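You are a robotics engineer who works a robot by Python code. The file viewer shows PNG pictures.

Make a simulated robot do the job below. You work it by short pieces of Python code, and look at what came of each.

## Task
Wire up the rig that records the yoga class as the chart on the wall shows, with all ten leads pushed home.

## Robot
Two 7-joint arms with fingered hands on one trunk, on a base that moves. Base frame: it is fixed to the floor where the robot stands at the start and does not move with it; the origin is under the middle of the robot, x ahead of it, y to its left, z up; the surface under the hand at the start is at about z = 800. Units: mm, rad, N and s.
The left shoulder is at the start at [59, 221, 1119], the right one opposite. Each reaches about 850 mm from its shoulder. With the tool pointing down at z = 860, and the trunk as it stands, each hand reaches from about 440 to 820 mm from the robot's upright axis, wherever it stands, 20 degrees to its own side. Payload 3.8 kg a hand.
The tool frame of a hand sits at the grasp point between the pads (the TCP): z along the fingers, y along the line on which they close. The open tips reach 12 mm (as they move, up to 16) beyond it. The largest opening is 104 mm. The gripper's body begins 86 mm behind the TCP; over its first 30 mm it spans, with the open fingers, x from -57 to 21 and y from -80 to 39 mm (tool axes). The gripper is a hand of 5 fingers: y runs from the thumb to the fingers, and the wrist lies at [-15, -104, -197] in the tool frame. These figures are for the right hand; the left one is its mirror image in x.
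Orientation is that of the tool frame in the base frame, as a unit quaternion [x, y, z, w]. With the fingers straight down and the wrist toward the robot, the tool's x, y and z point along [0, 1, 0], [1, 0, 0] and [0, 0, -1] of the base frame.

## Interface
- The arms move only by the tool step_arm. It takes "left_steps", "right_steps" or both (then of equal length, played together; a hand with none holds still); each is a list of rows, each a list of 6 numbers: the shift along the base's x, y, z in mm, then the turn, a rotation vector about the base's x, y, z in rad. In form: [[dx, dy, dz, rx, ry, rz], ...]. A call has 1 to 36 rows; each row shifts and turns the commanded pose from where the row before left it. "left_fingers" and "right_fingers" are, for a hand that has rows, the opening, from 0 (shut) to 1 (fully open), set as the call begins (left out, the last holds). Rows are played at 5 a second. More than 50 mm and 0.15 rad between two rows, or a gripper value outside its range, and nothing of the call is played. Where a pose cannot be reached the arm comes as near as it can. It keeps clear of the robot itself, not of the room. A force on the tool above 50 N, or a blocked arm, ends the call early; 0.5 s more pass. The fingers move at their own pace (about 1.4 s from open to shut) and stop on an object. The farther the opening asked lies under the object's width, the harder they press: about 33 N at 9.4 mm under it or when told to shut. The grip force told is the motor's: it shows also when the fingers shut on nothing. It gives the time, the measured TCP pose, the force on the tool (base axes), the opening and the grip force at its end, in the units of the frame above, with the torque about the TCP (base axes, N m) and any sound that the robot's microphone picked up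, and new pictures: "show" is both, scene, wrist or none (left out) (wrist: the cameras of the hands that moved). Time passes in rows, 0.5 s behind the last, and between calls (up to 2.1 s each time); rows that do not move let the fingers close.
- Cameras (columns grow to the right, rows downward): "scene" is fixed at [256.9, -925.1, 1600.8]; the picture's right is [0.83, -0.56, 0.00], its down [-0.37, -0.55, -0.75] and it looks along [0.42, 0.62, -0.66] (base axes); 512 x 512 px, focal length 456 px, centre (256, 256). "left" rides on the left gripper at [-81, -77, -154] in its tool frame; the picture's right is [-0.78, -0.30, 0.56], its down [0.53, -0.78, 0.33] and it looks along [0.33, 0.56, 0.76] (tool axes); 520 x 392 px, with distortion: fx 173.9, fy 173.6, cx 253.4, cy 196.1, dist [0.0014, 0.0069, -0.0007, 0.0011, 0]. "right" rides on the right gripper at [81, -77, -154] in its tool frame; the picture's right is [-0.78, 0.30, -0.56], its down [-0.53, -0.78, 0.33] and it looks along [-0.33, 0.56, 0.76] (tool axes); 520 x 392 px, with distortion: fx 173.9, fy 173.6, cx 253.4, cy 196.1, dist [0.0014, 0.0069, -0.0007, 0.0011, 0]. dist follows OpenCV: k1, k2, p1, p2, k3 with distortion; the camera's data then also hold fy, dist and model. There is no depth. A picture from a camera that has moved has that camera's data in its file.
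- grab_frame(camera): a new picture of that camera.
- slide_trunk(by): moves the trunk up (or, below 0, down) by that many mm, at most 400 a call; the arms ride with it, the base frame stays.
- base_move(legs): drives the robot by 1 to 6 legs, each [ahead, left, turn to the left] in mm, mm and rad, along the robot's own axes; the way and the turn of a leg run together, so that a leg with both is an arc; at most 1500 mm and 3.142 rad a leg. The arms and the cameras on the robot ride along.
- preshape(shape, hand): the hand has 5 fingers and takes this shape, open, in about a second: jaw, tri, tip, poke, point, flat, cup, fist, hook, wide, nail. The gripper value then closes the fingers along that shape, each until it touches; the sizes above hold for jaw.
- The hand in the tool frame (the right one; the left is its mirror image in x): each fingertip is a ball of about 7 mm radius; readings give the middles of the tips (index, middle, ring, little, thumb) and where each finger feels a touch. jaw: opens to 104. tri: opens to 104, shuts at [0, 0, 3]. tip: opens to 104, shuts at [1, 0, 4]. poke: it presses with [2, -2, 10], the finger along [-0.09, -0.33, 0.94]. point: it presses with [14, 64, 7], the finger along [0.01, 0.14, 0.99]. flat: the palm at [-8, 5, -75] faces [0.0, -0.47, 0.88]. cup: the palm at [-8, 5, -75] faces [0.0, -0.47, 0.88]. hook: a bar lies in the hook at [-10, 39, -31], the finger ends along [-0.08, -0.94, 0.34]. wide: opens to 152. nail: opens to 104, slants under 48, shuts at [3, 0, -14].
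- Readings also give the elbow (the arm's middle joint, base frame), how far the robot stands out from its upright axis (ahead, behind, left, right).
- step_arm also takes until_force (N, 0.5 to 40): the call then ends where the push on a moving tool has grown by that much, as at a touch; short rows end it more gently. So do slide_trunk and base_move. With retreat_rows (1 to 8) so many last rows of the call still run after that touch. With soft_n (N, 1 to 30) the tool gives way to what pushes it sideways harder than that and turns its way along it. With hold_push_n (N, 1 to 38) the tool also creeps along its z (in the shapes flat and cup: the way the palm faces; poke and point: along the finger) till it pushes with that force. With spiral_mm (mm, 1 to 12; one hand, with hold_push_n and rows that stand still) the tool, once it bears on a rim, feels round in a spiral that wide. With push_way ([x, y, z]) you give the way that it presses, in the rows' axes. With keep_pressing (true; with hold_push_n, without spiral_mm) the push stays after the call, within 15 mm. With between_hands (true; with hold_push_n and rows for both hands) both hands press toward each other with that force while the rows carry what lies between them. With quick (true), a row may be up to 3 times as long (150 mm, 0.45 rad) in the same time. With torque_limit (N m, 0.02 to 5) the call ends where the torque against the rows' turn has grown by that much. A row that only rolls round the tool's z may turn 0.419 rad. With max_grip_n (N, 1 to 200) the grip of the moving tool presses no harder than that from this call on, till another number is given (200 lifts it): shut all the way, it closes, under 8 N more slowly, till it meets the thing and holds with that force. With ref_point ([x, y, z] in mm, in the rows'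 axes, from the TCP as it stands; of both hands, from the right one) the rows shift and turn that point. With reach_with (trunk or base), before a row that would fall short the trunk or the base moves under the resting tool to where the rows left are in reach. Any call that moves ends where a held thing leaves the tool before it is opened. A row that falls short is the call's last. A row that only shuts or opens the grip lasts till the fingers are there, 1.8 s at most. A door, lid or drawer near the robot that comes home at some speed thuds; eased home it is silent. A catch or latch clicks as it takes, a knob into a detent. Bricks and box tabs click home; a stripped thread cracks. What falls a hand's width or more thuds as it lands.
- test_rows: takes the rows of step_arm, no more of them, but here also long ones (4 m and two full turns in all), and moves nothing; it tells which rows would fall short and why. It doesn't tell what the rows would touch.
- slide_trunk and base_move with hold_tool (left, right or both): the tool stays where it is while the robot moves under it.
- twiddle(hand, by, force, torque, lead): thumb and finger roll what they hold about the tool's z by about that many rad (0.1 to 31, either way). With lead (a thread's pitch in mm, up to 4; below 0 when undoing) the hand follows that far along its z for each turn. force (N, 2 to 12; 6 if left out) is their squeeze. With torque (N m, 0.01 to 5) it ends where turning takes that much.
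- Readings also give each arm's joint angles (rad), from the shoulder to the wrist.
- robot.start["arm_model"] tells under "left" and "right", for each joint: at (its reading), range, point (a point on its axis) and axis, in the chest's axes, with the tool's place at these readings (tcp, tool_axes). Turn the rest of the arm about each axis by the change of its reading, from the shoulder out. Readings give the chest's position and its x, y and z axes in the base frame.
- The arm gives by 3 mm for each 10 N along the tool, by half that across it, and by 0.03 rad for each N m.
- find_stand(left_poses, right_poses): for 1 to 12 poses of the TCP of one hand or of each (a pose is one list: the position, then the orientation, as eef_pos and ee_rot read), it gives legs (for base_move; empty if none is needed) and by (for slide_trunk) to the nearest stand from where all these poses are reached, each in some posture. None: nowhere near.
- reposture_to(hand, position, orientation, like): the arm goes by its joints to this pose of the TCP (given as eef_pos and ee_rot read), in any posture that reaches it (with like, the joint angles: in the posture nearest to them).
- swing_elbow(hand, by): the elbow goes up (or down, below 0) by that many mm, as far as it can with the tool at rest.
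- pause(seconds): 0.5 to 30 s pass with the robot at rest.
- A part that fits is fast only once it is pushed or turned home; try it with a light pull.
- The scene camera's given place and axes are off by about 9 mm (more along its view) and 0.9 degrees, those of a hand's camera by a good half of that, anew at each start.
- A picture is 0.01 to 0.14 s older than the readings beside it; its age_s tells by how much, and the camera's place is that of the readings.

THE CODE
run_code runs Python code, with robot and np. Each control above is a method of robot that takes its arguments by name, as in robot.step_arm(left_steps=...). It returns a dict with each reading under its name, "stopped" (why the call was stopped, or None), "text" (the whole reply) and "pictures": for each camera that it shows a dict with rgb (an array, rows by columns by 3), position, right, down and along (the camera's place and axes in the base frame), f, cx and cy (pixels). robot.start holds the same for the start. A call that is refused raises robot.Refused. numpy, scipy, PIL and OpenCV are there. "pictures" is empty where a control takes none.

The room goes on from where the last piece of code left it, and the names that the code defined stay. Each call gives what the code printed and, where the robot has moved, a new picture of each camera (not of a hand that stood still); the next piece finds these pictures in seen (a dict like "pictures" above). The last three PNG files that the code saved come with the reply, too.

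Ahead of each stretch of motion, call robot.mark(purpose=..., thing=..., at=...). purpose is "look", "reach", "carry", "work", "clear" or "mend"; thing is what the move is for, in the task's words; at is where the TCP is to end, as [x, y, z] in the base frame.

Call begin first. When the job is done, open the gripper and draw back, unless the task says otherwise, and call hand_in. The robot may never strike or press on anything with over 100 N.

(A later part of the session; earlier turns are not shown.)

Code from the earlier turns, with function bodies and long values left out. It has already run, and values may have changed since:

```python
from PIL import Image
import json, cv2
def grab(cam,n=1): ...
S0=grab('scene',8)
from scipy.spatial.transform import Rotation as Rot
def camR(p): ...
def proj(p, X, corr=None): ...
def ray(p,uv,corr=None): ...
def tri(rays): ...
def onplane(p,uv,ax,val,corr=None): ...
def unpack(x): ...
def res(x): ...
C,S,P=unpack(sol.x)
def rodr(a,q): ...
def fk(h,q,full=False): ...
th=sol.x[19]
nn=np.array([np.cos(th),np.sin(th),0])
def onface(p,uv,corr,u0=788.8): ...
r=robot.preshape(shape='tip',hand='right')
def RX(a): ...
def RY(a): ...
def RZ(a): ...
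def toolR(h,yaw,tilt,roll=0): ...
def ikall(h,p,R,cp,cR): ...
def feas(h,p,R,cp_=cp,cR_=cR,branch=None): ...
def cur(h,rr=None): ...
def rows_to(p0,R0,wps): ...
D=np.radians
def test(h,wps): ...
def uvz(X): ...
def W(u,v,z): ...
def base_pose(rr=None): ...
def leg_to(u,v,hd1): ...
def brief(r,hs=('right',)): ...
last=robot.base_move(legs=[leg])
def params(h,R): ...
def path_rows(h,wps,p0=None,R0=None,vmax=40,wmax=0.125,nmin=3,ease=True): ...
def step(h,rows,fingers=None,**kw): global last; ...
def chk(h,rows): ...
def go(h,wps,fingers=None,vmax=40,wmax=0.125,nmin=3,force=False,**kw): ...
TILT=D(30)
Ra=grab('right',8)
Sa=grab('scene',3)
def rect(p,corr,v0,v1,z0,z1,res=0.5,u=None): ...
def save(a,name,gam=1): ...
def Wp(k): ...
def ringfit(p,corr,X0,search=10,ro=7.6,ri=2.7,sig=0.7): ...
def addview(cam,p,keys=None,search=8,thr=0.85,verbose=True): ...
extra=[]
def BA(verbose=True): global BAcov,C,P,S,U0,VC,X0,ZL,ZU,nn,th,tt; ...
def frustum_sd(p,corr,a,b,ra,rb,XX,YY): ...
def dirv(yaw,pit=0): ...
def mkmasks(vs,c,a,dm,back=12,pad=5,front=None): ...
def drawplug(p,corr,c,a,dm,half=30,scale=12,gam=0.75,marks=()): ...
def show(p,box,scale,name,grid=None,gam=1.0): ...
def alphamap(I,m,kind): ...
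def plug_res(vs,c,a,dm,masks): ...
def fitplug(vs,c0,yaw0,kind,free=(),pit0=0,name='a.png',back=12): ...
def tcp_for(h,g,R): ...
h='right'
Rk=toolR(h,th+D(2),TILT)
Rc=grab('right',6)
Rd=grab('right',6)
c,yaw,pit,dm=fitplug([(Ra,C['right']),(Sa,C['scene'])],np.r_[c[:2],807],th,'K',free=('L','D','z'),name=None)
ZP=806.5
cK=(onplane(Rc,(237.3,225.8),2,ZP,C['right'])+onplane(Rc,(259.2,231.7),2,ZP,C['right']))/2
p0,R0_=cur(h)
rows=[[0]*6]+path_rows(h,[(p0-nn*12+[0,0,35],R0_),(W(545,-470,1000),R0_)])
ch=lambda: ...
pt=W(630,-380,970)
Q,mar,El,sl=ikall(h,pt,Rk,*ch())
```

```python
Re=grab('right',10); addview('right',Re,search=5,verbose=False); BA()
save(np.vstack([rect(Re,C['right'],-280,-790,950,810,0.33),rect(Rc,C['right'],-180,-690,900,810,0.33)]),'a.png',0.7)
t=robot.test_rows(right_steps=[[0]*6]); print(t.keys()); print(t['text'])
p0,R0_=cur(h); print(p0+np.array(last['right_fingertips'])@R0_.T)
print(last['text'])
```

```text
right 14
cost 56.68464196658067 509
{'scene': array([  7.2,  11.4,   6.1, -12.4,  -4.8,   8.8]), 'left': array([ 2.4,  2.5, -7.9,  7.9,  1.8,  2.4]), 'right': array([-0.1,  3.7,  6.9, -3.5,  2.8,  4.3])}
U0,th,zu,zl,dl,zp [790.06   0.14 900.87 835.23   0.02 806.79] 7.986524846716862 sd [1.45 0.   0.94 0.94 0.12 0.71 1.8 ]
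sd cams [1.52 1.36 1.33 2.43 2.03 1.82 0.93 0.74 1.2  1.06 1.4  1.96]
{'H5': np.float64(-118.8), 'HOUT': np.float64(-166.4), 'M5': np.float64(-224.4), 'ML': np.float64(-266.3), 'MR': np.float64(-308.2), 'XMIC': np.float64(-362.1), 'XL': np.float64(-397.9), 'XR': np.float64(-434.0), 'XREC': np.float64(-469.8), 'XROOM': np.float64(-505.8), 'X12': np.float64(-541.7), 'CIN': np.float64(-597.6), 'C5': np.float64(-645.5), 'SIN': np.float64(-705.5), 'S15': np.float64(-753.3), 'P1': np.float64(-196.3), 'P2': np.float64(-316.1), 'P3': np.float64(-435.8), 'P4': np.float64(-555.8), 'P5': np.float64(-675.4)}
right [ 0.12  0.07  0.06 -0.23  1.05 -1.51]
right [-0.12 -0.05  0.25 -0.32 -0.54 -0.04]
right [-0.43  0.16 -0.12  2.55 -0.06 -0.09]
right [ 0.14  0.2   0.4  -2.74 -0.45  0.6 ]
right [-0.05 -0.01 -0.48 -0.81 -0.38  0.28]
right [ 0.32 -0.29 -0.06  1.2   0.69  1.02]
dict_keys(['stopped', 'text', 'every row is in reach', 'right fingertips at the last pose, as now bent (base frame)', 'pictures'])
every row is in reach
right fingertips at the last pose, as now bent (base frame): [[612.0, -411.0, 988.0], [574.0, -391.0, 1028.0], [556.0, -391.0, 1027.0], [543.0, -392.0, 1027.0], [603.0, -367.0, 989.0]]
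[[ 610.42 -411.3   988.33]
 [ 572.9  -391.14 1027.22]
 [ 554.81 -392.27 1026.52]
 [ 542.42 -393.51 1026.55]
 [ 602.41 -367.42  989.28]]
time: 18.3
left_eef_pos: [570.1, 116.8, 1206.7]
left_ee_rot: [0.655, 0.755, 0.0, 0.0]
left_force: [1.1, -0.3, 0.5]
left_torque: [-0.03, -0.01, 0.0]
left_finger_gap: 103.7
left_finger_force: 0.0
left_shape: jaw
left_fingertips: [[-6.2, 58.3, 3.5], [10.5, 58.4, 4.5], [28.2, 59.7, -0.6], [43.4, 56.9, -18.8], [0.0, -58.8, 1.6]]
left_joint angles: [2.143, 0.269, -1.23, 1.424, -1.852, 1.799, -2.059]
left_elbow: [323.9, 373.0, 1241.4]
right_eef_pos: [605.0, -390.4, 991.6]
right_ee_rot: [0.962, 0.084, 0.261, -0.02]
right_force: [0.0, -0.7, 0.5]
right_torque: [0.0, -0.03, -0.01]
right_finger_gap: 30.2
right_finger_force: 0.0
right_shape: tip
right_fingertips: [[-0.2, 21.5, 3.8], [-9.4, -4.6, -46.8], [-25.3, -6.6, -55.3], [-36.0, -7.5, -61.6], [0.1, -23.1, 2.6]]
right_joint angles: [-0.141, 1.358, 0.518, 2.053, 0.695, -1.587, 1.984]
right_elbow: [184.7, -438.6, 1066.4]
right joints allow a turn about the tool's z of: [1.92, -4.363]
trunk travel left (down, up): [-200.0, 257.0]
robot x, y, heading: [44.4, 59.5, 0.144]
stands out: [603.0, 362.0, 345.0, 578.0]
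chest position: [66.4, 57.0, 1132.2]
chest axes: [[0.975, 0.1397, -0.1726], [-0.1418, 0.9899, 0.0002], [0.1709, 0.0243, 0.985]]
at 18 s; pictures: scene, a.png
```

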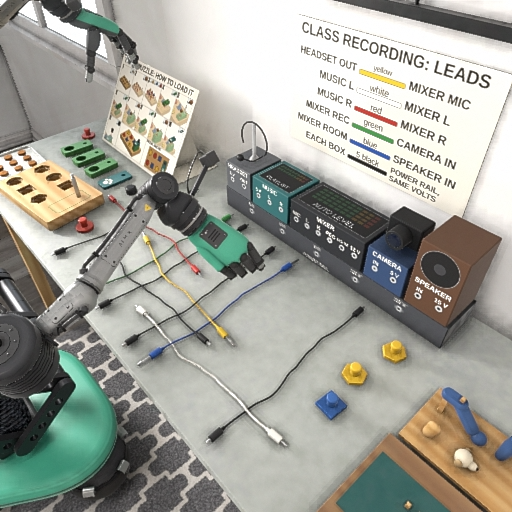

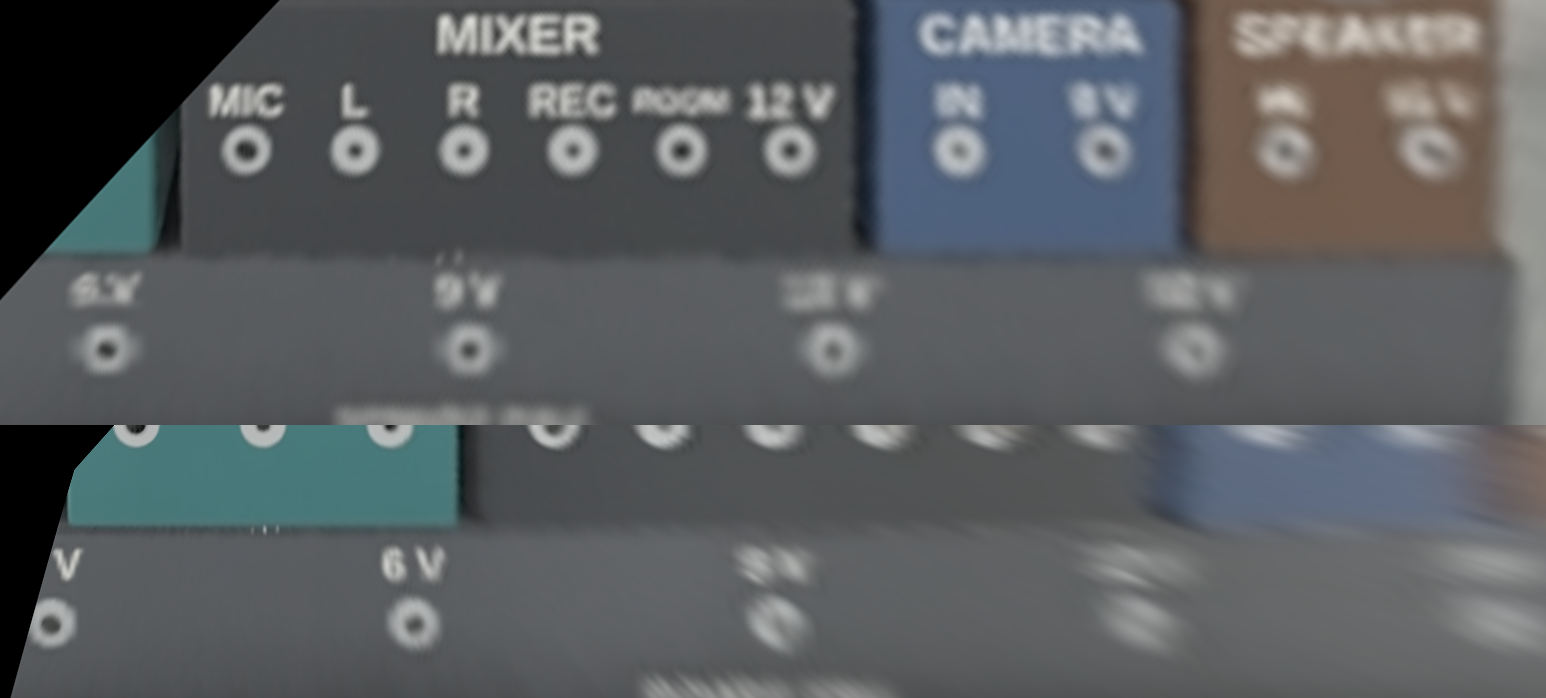

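```python
def best(h,p,R,zel=None,qref=None):
    Q,mar,El,sl=ikall(h,np.array(p,float),R,*ch())
    ok=(Q[:,1]<1.5)&(Q[:,1]>0.3)&(np.sign(Q[:,5])==(-1 if h=='right' else 1))&(mar>0.05)
    if zel is not None: i=np.argmin(np.where(ok,np.abs(El[:,2]-zel),1e9))
    else: i=np.argmax(np.where(ok,mar,-9))
    return Q[i],mar[i],El[i]
pt=W(675,-330,895)
q1,m,e=best(h,pt,Rk,1075); print(q1,m,e)
q0=np.array(last[h+'_joint angles']); cpp,cRR=ch()
for s in np.linspace(0,1,9):
    p,R=fk(h,q0+(q1-q0)*s); X=cpp+cRR@p+[0,0,4.8]; print(uvz(X),uvz(X+cRR@R@[81,-77,-154]))
```

```text
[ 1.4   1.02 -1.32  1.7   0.58 -1.58  2.38] 0.427107378533794 [ 336.62 -364.28 1067.06]
[ 545.11 -470.91  992.77] [ 534.69 -393.68 1166.37]
[ 553.93 -464.68  962.85] [ 547.4  -399.13 1141.36]
[ 567.02 -449.85  935.66] [ 563.27 -394.31 1117.62]
[ 583.41 -428.39  913.05] [ 581.55 -380.05 1097.08]
[ 601.77 -403.05  896.24] [ 600.95 -358.13 1081.14]
[ 620.82 -377.13  885.83] [ 620.   -331.18 1070.48]
[ 639.64 -354.16  882.03] [ 637.46 -302.43 1065.13]
[ 657.78 -337.53  884.98] [ 652.63 -275.38 1064.75]
[ 675.13 -330.18  895.21] [ 665.42 -253.46 1069.07]
at 18 s; pictures: none, as the robot has not moved
```

```python
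robot.mark(purpose='mend',thing='black lead',at=[float(v) for v in pt])
last=robot.reposture_to(hand=h,position=[float(v) for v in pt],orientation=[float(v) for v in Rot.from_matrix(Rk).as_quat()],like=[float(v) for v in q1]); brief(last)
Rf=grab('right',6); addview('right',Rf,search=4,verbose=False); BA()
c,yaw,pit,dm=fitplug([(Rf,C['right'])],cK,th,'K',free=(),name='a.png',back=5)
def cmdoff(h):
    t=robot.test_rows(**{h+'_steps':[[0]*6]}); F=np.array([v for k,v in t.items() if 'fingertips' in k and k.startswith(h)][0])
    p0,R0_=cur(h); return (F-(p0+np.array(last[h+'_fingertips'])@R0_.T)).mean(0)
print(cmdoff(h))
```

```text
t 21.6 stopped None
right [ 714.1 -232.8  895.6] uvz [ 674.83 -329.76  895.6 ] F [0.2, 0.2, -0.7] T [0.0, 0.01, 0.01] gap 30.2 grip 0.1 q [1.328, 1.014, -1.229, 1.7, 0.548, -1.604, 2.347] elbow [334.9, -362.3, 1054.7]

 right 18
cost 63.18981256442253 551
{'scene': array([  7.3,  11.3,   6.5, -12.3,  -4.7,   8.9]), 'left': array([ 2.3,  2.3, -7.6,  8. ,  1.8,  2.6]), 'right': array([-0.1,  3.4,  7.2, -3.7,  2.7,  4.4])}
U0,th,zu,zl,dl,zp [790.32   0.14 900.85 835.23   0.02 806.8 ] 7.974509557089477 sd [1.44 0.   0.94 0.94 0.11 0.71 1.78]
sd cams [1.5  1.35 1.33 2.42 2.02 1.81 0.92 0.72 1.19 0.95 1.38 1.95]
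{'H5': np.float64(-118.7), 'HOUT': np.float64(-166.3), 'M5': np.float64(-224.3), 'ML': np.float64(-266.2), 'MR': np.float64(-308.1), 'XMIC': np.float64(-362.0), 'XL': np.float64(-397.7), 'XR': np.float64(-433.8), 'XREC': np.float64(-469.6), 'XROOM': np.float64(-505.6), 'X12': np.float64(-541.5), 'CIN': np.float64(-597.4), 'C5': np.float64(-645.3), 'SIN': np.float64(-705.3), 'S15': np.float64(-753.0), 'P1': np.float64(-196.2), 'P2': np.float64(-315.9), 'P3': np.float64(-435.6), 'P4': np.float64(-555.5), 'P5': np.float64(-675.1)}
right [-0.12 -0.06  0.23 -0.25 -0.52 -0.05]
right [-0.58  0.37 -0.34  2.69 -0.06 -0.07]
right [-0.03  0.41  0.17 -2.55 -0.37  0.63]
right [-0.21  0.19 -0.72 -0.66 -0.32  0.3 ]
right [ 0.23 -0.14 -0.23  1.16  0.47  0.86]
right [ 0.59 -0.95  1.22 -0.46  0.08  0.13]
plug K uvz [ 738.38 -323.65  806.5 ] yaw rel 3.2 pit 0.0 {'L': 24.5, 'D': 13.0, 'pl': 9.5, 'pd': 5.5} rms 0.4
[ 0.55 -0.38 -0.61]
at 22 s; pictures: scene, right, a.png
```

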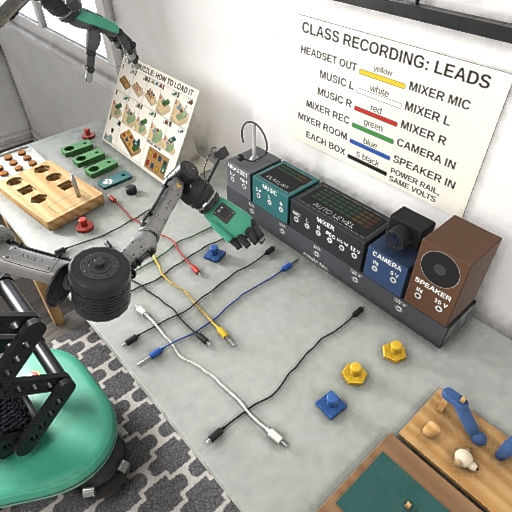

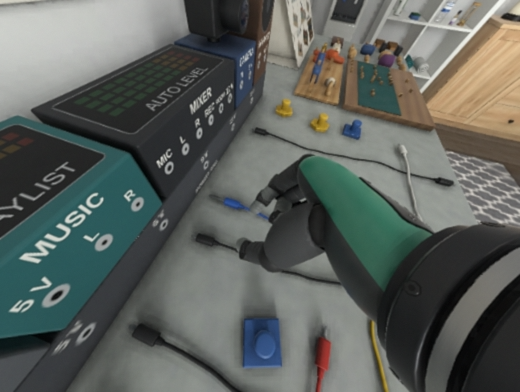

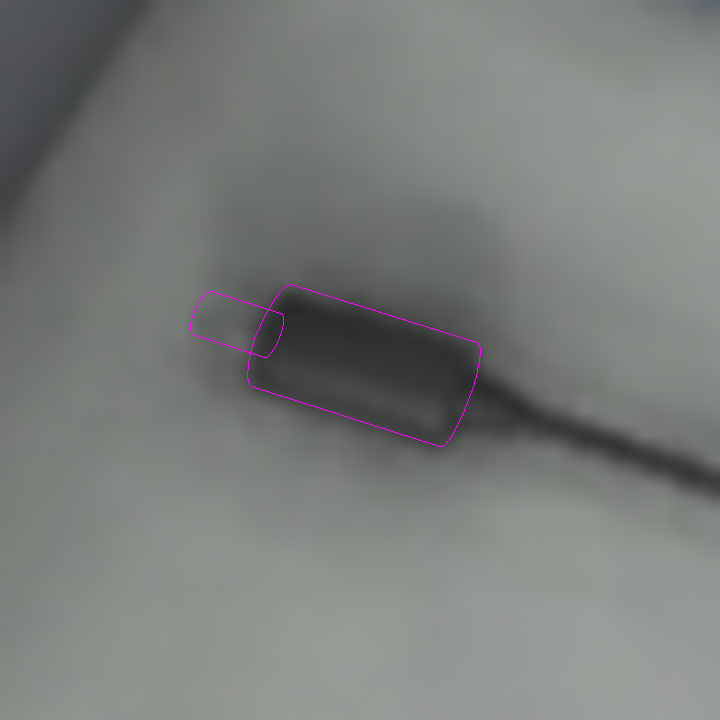

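```python
Rk=toolR(h,th+D(3),TILT)
g=c-dirv(yaw)*1.5; g[2]=815
robot.mark(purpose='reach',thing='black lead',at=[float(v) for v in tcp_for(h,g,Rk)-[0,0,7]])
pt=tcp_for(h,g,Rk)
go(h,[(pt+[0,0,22]-nn*2,Rk),(pt,Rk)],vmax=25)
print(pt,cmdoff(h))
step(h,[[0,0,-1,0,0,0]]*13,until_force=3); print([l for l in last['text'].split('\n') if l.startswith('right')])
print(cmdoff(h))
Rc=grab('right',6)
show(Rc,(200,180,300,270),12,'a.png',10,0.7);
```

```text
7 every row is in reach
t 23.4 stopped None
right [ 773.2 -219.2  817.1] uvz [ 735.31 -324.35  817.1 ] F [-0.4, 0.4, -0.5] T [0.01, -0.01, 0.02] gap 30.2 grip 0.0 q [1.283, 0.789, -1.286, 1.323, 0.456, -1.386, 2.342] elbow [367.9, -311.6, 1025.9]
  > right joints allow a turn about the tool's z of: [1.222, -3.316]
[ 772.51 -218.8   818.  ] [-0.29  0.15  0.62]
t 25.5 stopped stopped in row 8 (right hand): the force on the tool changed by as much as was asked; the commanded pose now lies on the row's line, as far along as the tool got
right [ 772.  -219.3  816.4] uvz [ 734.11 -324.28  816.4 ] F [0.1, -0.6, 1.1] T [0.03, -0.01, 0.0] gap 30.3 grip 0.0 q [1.278, 0.787, -1.281, 1.319, 0.452, -1.386, 2.342] elbow [367.0, -310.2, 1024.9]
  > right joints allow a turn about the tool's z of: [1.222, -3.316]
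  > stopped in row 8 (right hand): the force on the tool changed by as much as was asked; the commanded pose now lies on the row's line, as far along as the tool got
['right_eef_pos: [772.0, -219.3, 816.4]', 'right_ee_rot: [0.961, 0.092, 0.259, -0.025]', 'right_force: [0.1, -0.6, 1.1]', 'right_torque: [0.03, -0.01, 0.0]', 'right_finger_gap: 30.3', 'right_finger_force: 0.0', 'right_shape: tip', 'right_fingertips: [[-0.2, 21.5, 3.8], [-9.4, -4.6, -46.8], [-25.3, -6.6, -55.3], [-36.0, -7.5, -61.6], [0.1, -23.1, 2.6]]', 'right_joint angles: [1.278, 0.787, -1.281, 1.319, 0.452, -1.386, 2.342]', 'right_elbow: [367.0, -310.2, 1024.9]', "right joints allow a turn about the tool's z of: [1.222, -3.316]"]
[0.91 0.25 0.72]
at 26 s; pictures: scene, right, left, a.png
```

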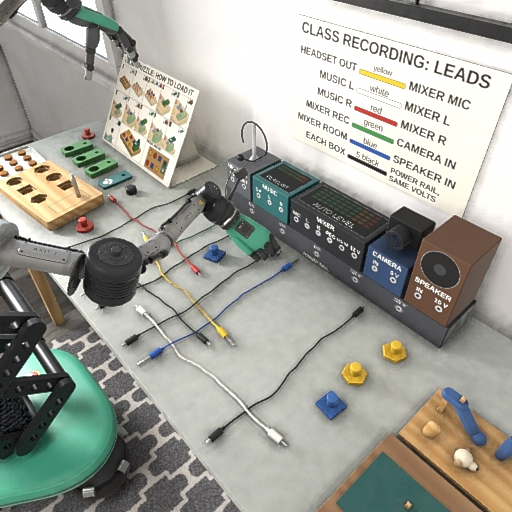

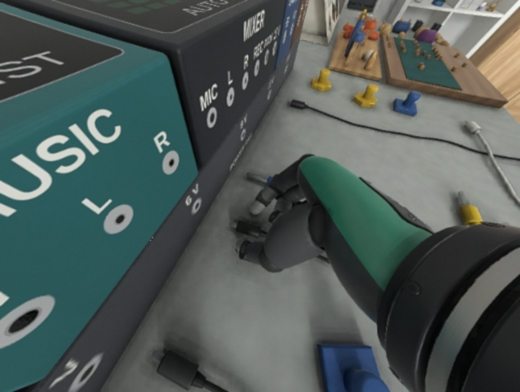

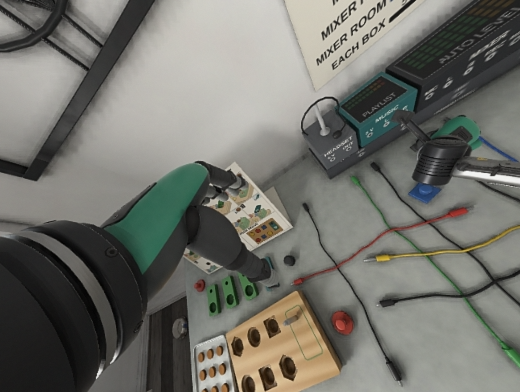

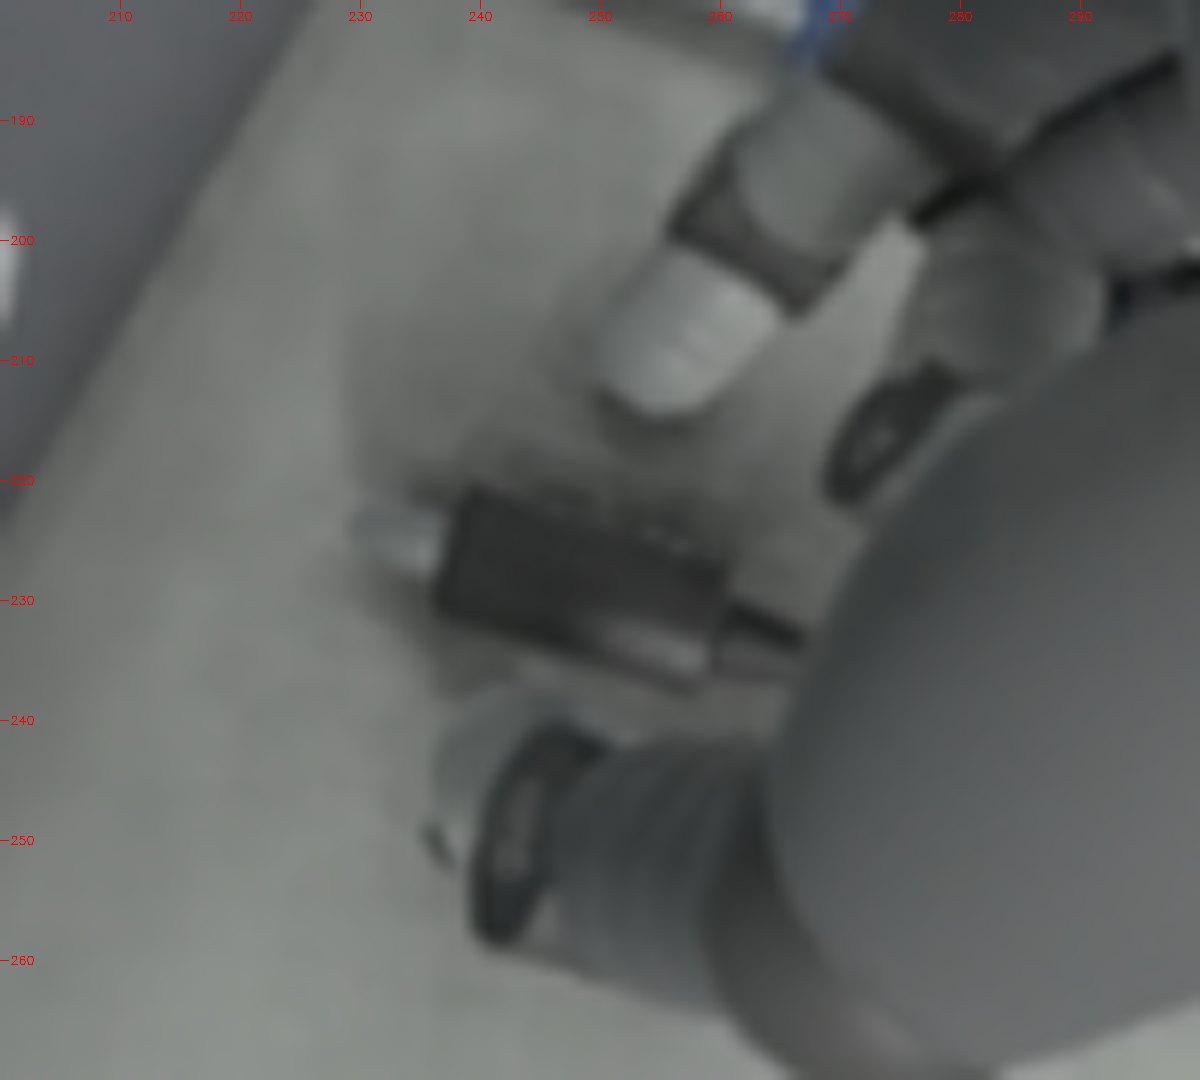

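```python
Sc=grab('scene',6)
def tipsover(p,corr,rr,h,box,scale,name,gam=0.7,idx=(0,1,2,3,4)):
    a=show(p,box,scale,None,10,gam); p0,R0_=cur(h,rr)
    for t in np.array(rr[h+'_fingertips'])[list(idx)]:
        X=p0+R0_@t; q=proj(p,X,corr)[0]; d=(X-p['position'])@p['along']; cv2.circle(a,(int((q[0]-box[0])*scale),int((q[1]-box[1])*scale)),int(7*p['f']/d*scale),(255,0,0),1)
    if name: Image.fromarray(a).save(name)
    return a
tipsover(Sc,C['scene'],last,h,(225,205,300,275),18,'a.png')
tipsover(Rc,C['right'],last,h,(200,180,300,270),12,'b.png')
tipsover(S0,C['scene'],robot.start,h,(55,180,195,270),10,'c.png');
```

```text
at 26 s; pictures: a.png, b.png, c.png
```

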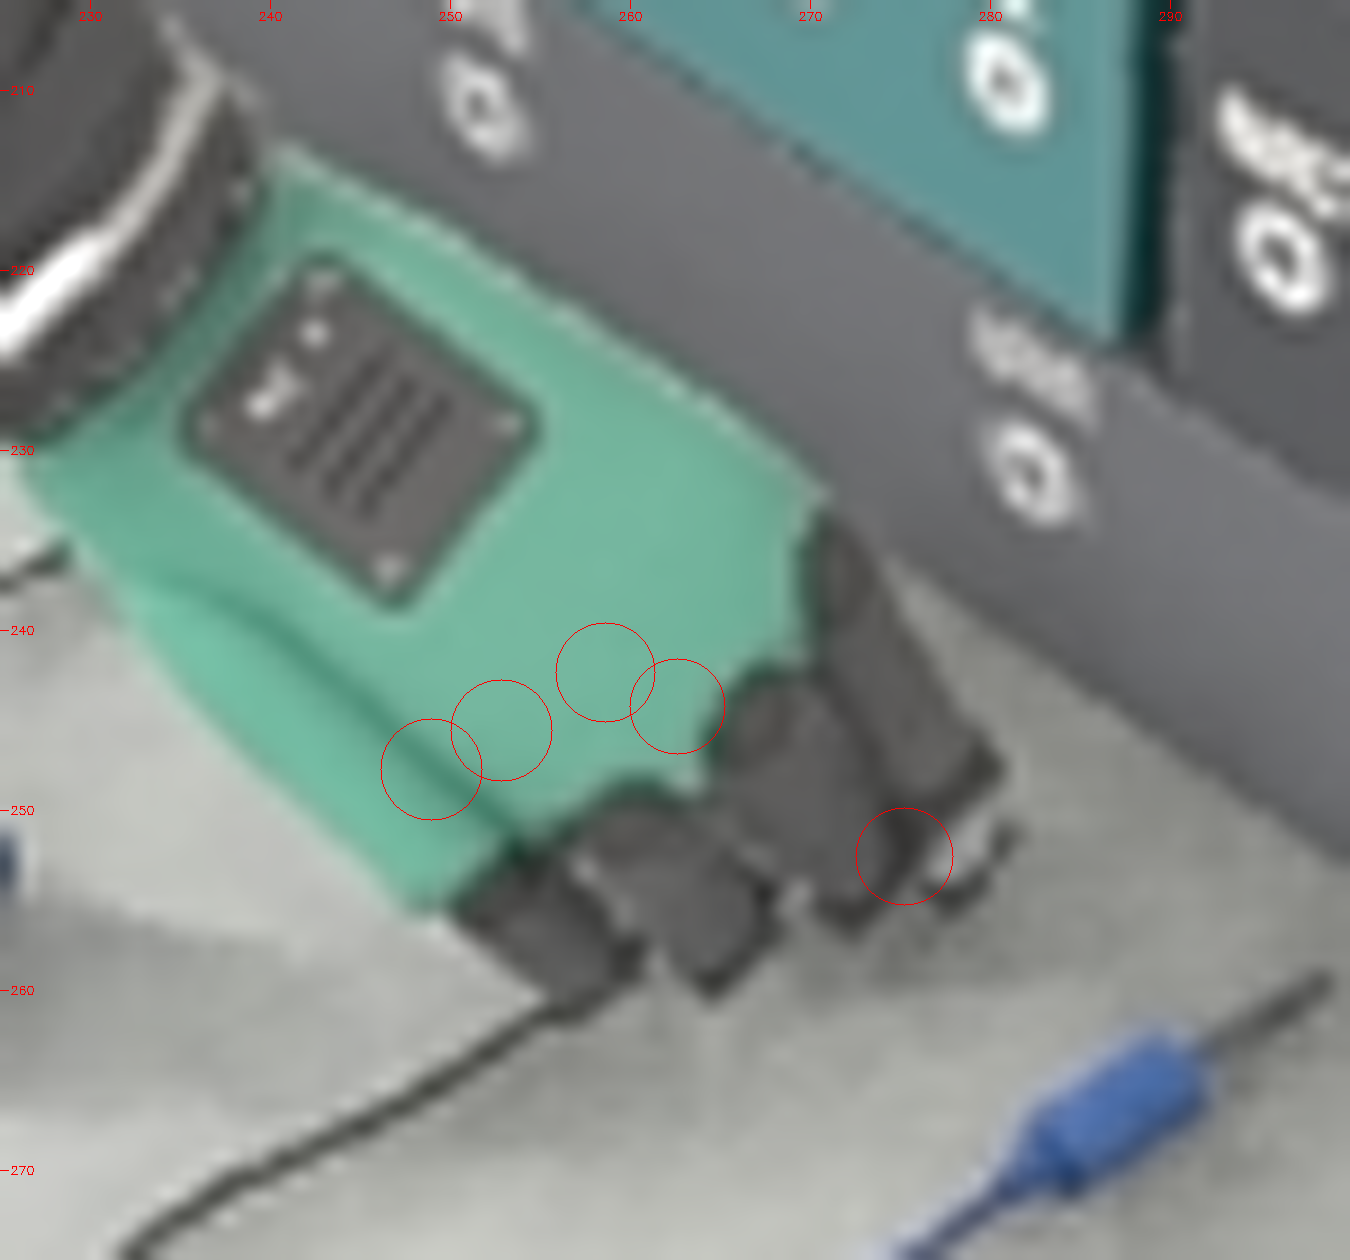

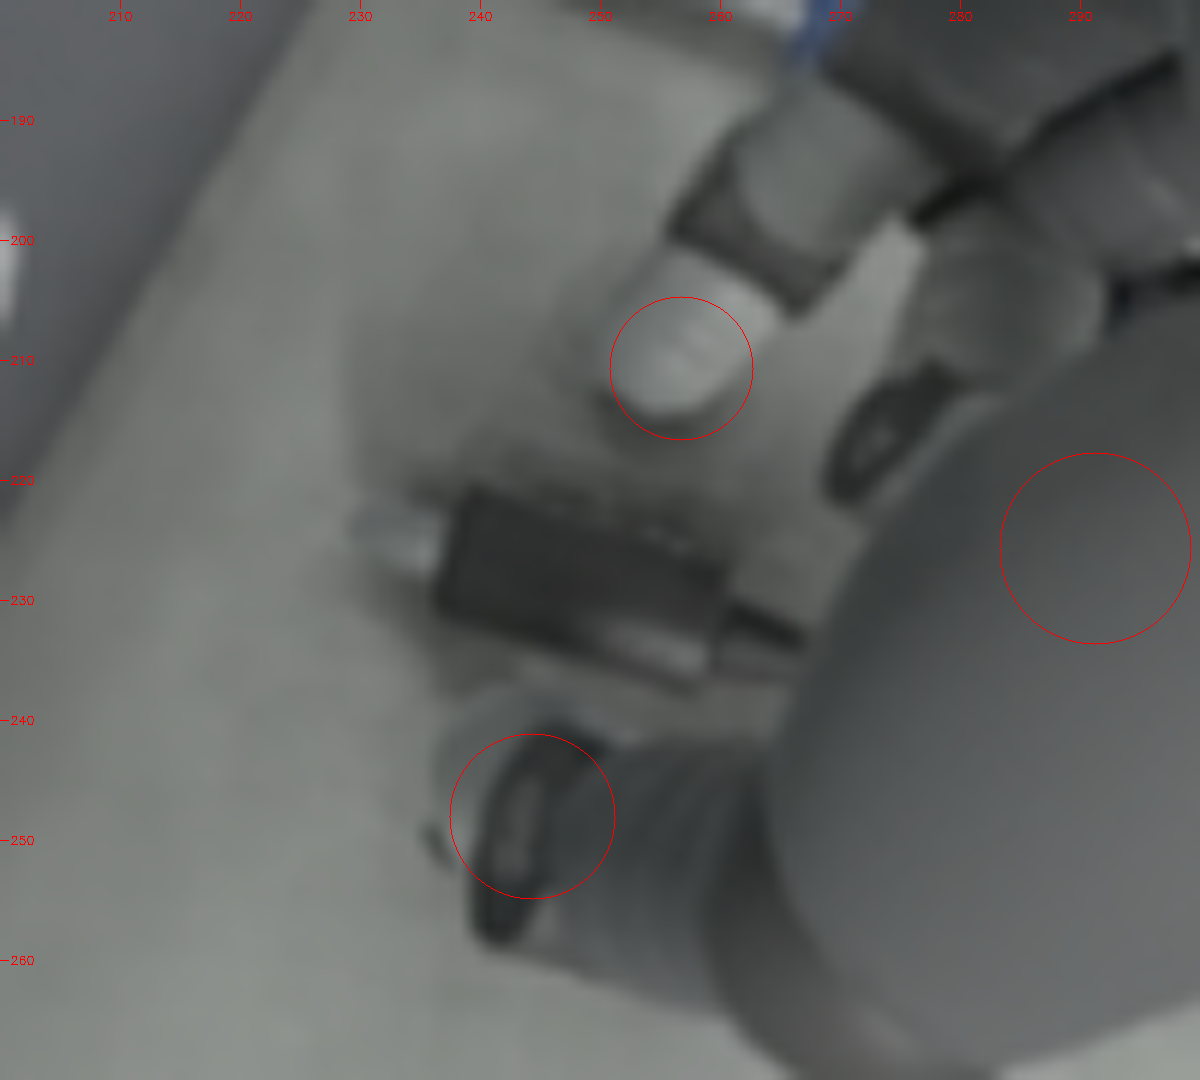

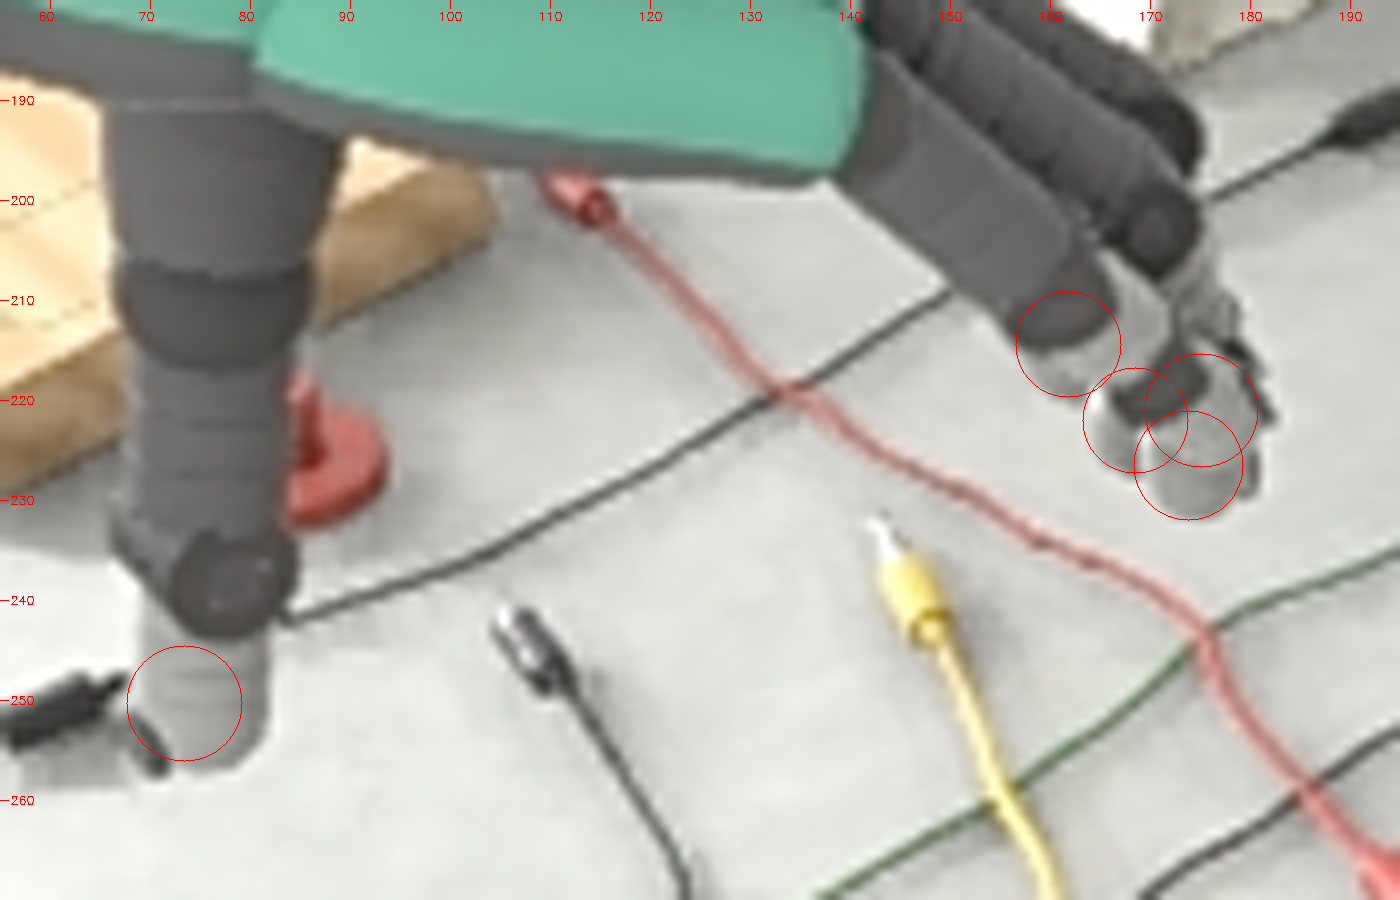

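```python
def toolray(p,uv,corr,rr,h):
    c_,d_=ray(p,uv,corr); p0,R0_=cur(h,rr); return R0_.T@(c_-p0),R0_.T@d_
p0,R0_=cur(h)
def rep(n,rays):
    X=tri(rays); print(n,X,'miss',[round(np.linalg.norm(np.cross(X-c_,d_)),1) for c_,d_ in rays],'world z',(p0+R0_@X)[2])
rep('mid DIP',[toolray(Rc,(275,217),C['right'],last,h),toolray(s,(129,223),C['scene'],r,h)])
rep('little PIP',[toolray(Sc,(257,258.5),C['scene'],last,h),toolray(s,(147.5,216.7),C['scene'],r,h)])
for n,uv,x in[('mid',(272,255),-11),('ring',(265,258),-28),('little',(257,260),-43)]:
    c_,d_=toolray(Sc,uv,C['scene'],last,h); print(n,[(c_+d_*(y-c_[1])/d_[1]).round(0) for y in(30,40,50)])
tipsover(s,C['scene'],r,h,(95,175,180,240),16,'a.png');
Lc=grab('left',10); show(Lc,(380,90,520,210),10,'b.png',10,0.7);
```

```text
Traceback (most recent call last):
  File "code28", line 7, in <module>
    rep('mid DIP',[toolray(Rc,(275,217),C['right'],last,h),toolray(s,(129,223),C['scene'],r,h)])
                                                           ~~~~~~~^^^^^^^^^^^^^^^^^^^^^^^^^^^^
  File "code28", line 3, in toolray
    c_,d_=ray(p,uv,corr); p0,R0_=cur(h,rr); return R0_.T@(c_-p0),R0_.T@d_
          ~~~^^^^^^^^^^^
  File "code3", line 20, in ray
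    R=camR(p); c=np.array(p['position'],float)
  File "code3", line 6, in camR
    M=np.array([p['right'],p['down'],p['along']]).T
                ~^^^^^^^^^
IndexError: invalid index to scalar variable.
at 26 s; pictures: none, as the robot has not moved
```

```python
rpre={'right_eef_pos':[363.8,-471.4,1235.4],'right_ee_rot':[0.707,0.707,0,-0.001]}
rep('mid DIP',[toolray(Rc,(275,217),C['right'],last,h),toolray(S0,(129,223),C['scene'],rpre,h)])
rep('little PIP',[toolray(Sc,(257,258.5),C['scene'],last,h),toolray(S0,(147.5,216.7),C['scene'],rpre,h)])
for n,uv,x in[('mid',(272,255),-11),('ring',(265,258),-28),('little',(257,260),-43)]:
    c_,d_=toolray(Sc,uv,C['scene'],last,h); print(n,[(c_+d_*(y-c_[1])/d_[1]).round(0) for y in(30,40,50)])
for n,uv,x in[('mid DIP bottom',(129,227.5),-10),('little PIP',(147.5,216.7),-43),('little DIP',(125,213),-42),('idx DIP',(159,209),3),('idx tip',(163.5,216),1)]:
    c_,d_=toolray(S0,uv,C['scene'],rpre,h); print(n,(c_+d_*(x-c_[0])/d_[0]).round(1))
Lc=grab('left',10); show(Lc,(380,90,520,210),10,'b.png',10,0.7);
```

```text
mid DIP [-13.2   12.56 -14.23] miss [np.float64(2.7), np.float64(2.7)] world z 822.0642699505158
little PIP [-46.88  20.63 -41.13] miss [np.float64(3.9), np.float64(3.9)] world z 828.391692760835
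mid [array([-13.,  30., -16.]), array([-16.,  40., -33.]), array([-18.,  50., -50.])]
ring [array([-31.,  30., -34.]), array([-34.,  40., -51.]), array([-36.,  50., -68.])]
little [array([-50.,  30., -58.]), array([-52.,  40., -74.]), array([-53.,  50., -91.])]
mid DIP bottom [-10.    9.8  -3.8]
little PIP [-43.   25.1 -34.5]
little DIP [-42.    1.4 -49.4]
idx DIP [ 3.  56.1 -4.4]
idx tip [ 1.  59.6  7.1]
at 26 s; pictures: b.png
```

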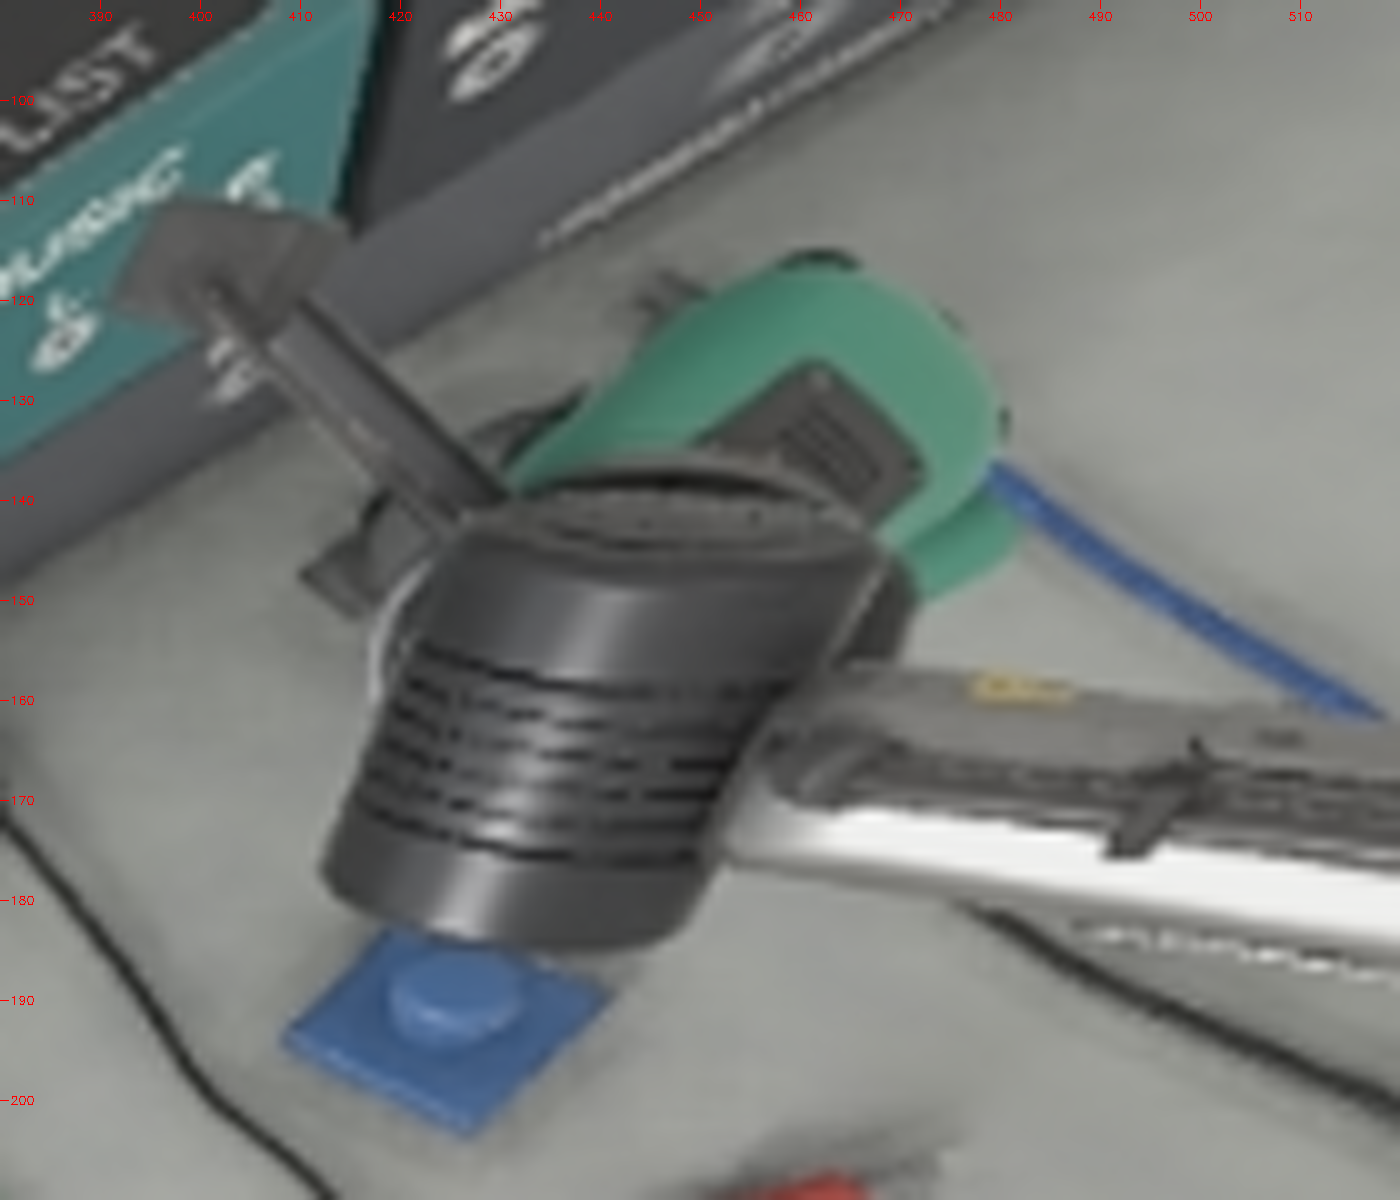

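```python
def rl(h): print([l[len(h)+1:] for l in last['text'].split('\n') if l.startswith(h+'_') and any(k in l for k in('touch','fingertips','mean'))])
robot.mark(purpose='reach',thing='black lead',at=[772.,-219.,811.])
step(h,[[0]*6]*6,hold_push_n=6,push_way=[0,0,-1]); rl(h)
Rc2=grab('right',6)
tipsover(Rc2,C['right'],last,h,(200,180,300,270),12,'b.png',idx=(0,4));
```

```text
t 27.2 stopped None
right [ 772.5 -218.6  811.8] uvz [ 734.7  -323.66  811.8 ] F [-1.2, 0.1, 6.1] T [0.12, 0.06, 0.01] gap 32.3 grip 0.6 q [1.267, 0.784, -1.281, 1.312, 0.445, -1.374, 2.349] elbow [367.5, -311.2, 1022.2]
  > right joints allow a turn about the tool's z of: [1.222, -3.142]
['mean force: [-0.24, -0.07, 3.34]', 'fingertips: [[0.5, 21.6, 3.0], [-9.4, -4.6, -46.8], [-25.3, -6.6, -55.3], [-36.0, -7.5, -61.6], [1.4, -23.5, 3.3]]', 'touch: [-, -, -, -, [-4.5, -23.5, 10.8]]']
at 27 s; pictures: scene, right, b.png
```

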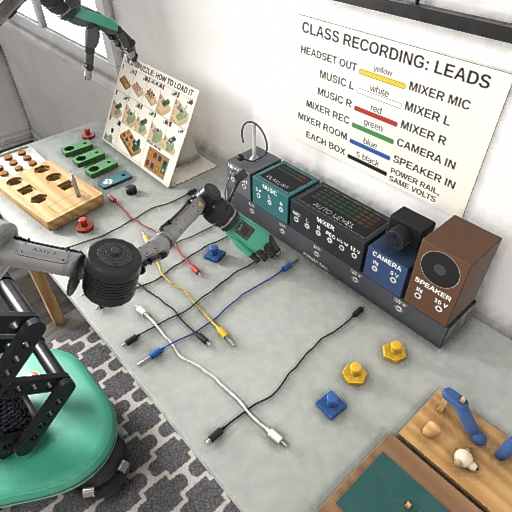

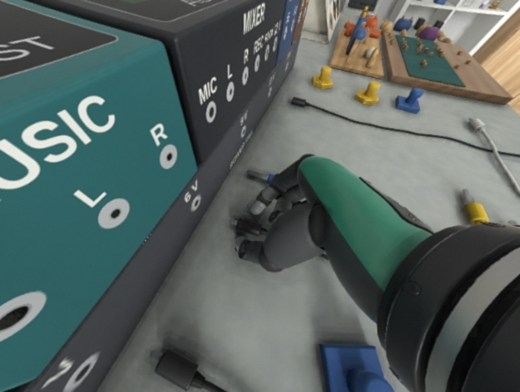

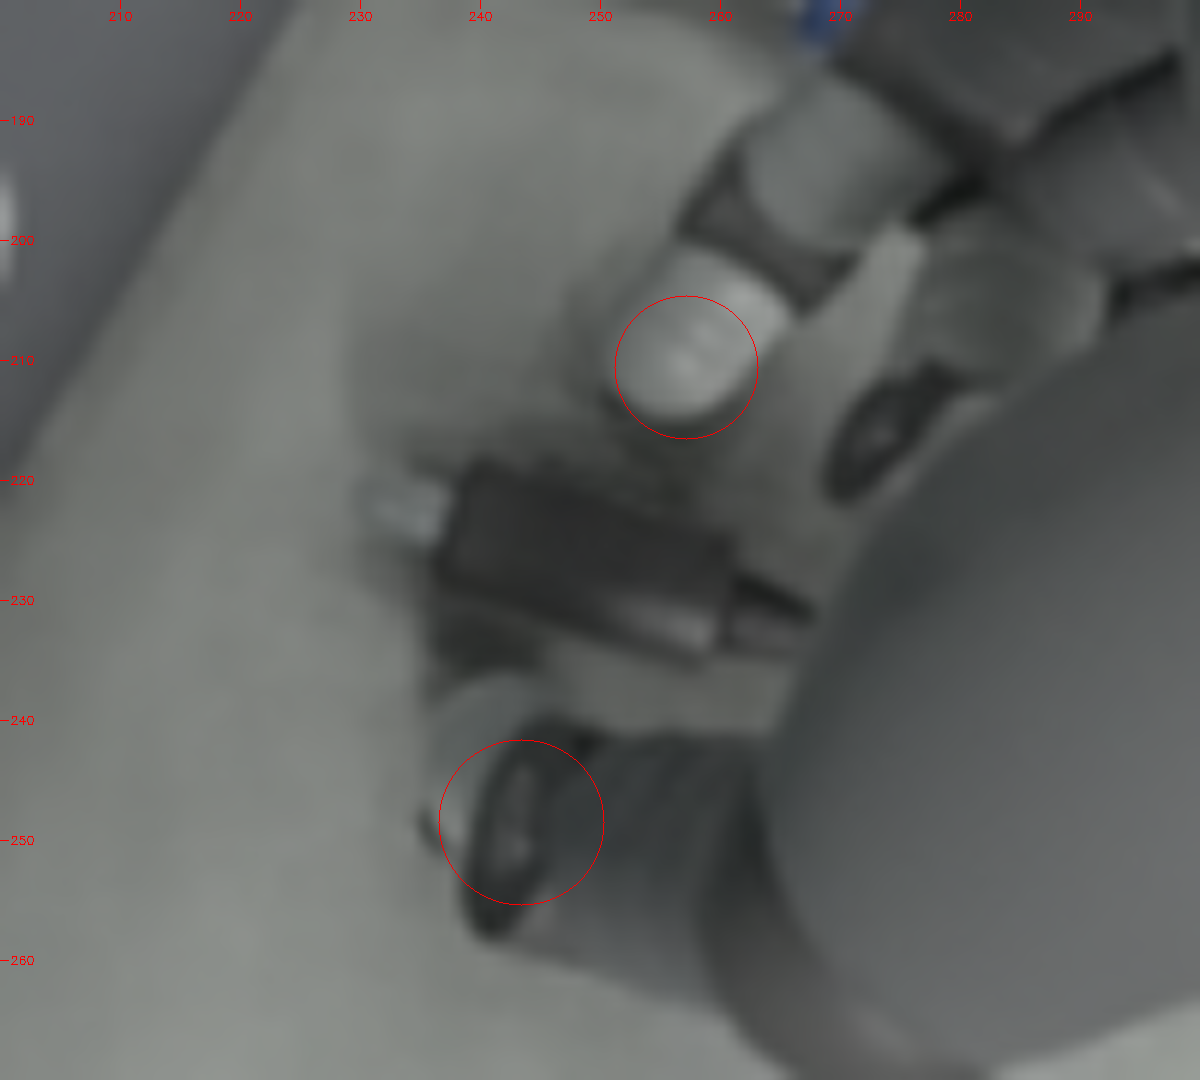

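```python
step(h,[[0]*6]*5,fingers=0.0,hold_push_n=3,push_way=[0,0,-1]); rl(h); print(cmdoff(h))
Rd=grab('right',6)
tipsover(Rd,C['right'],last,h,(200,180,300,270),12,'b.png',idx=(0,4));
```

```text
t 28.1 stopped stopped in row 1 (right hand): the held thing left the tool; the commanded pose is now the measured one
right [ 772.5 -219.7  816.5] uvz [ 734.55 -324.75  816.5 ] F [-0.1, -0.3, 5.8] T [0.01, -0.03, 0.0] gap 14.0 grip 32.4 q [1.272, 0.785, -1.276, 1.318, 0.445, -1.384, 2.342] elbow [366.1, -310.0, 1026.6]
  > right joints allow a turn about the tool's z of: [1.222, -3.316]
  > stopped in row 1 (right hand): the held thing left the tool; the commanded pose is now the measured one
['fingertips: [[3.0, 7.0, 1.1], [-8.0, -4.3, -53.3], [-24.2, -7.3, -60.7], [-35.7, -6.9, -66.1], [1.2, -5.4, -0.4]]', 'touch: [[-1.8, 6.2, 7.1], -, -, -, [-2.6, -5.0, 5.5]]']
[ 0.16  0.87 -1.21]
at 28 s; pictures: scene, right, left, b.png
```

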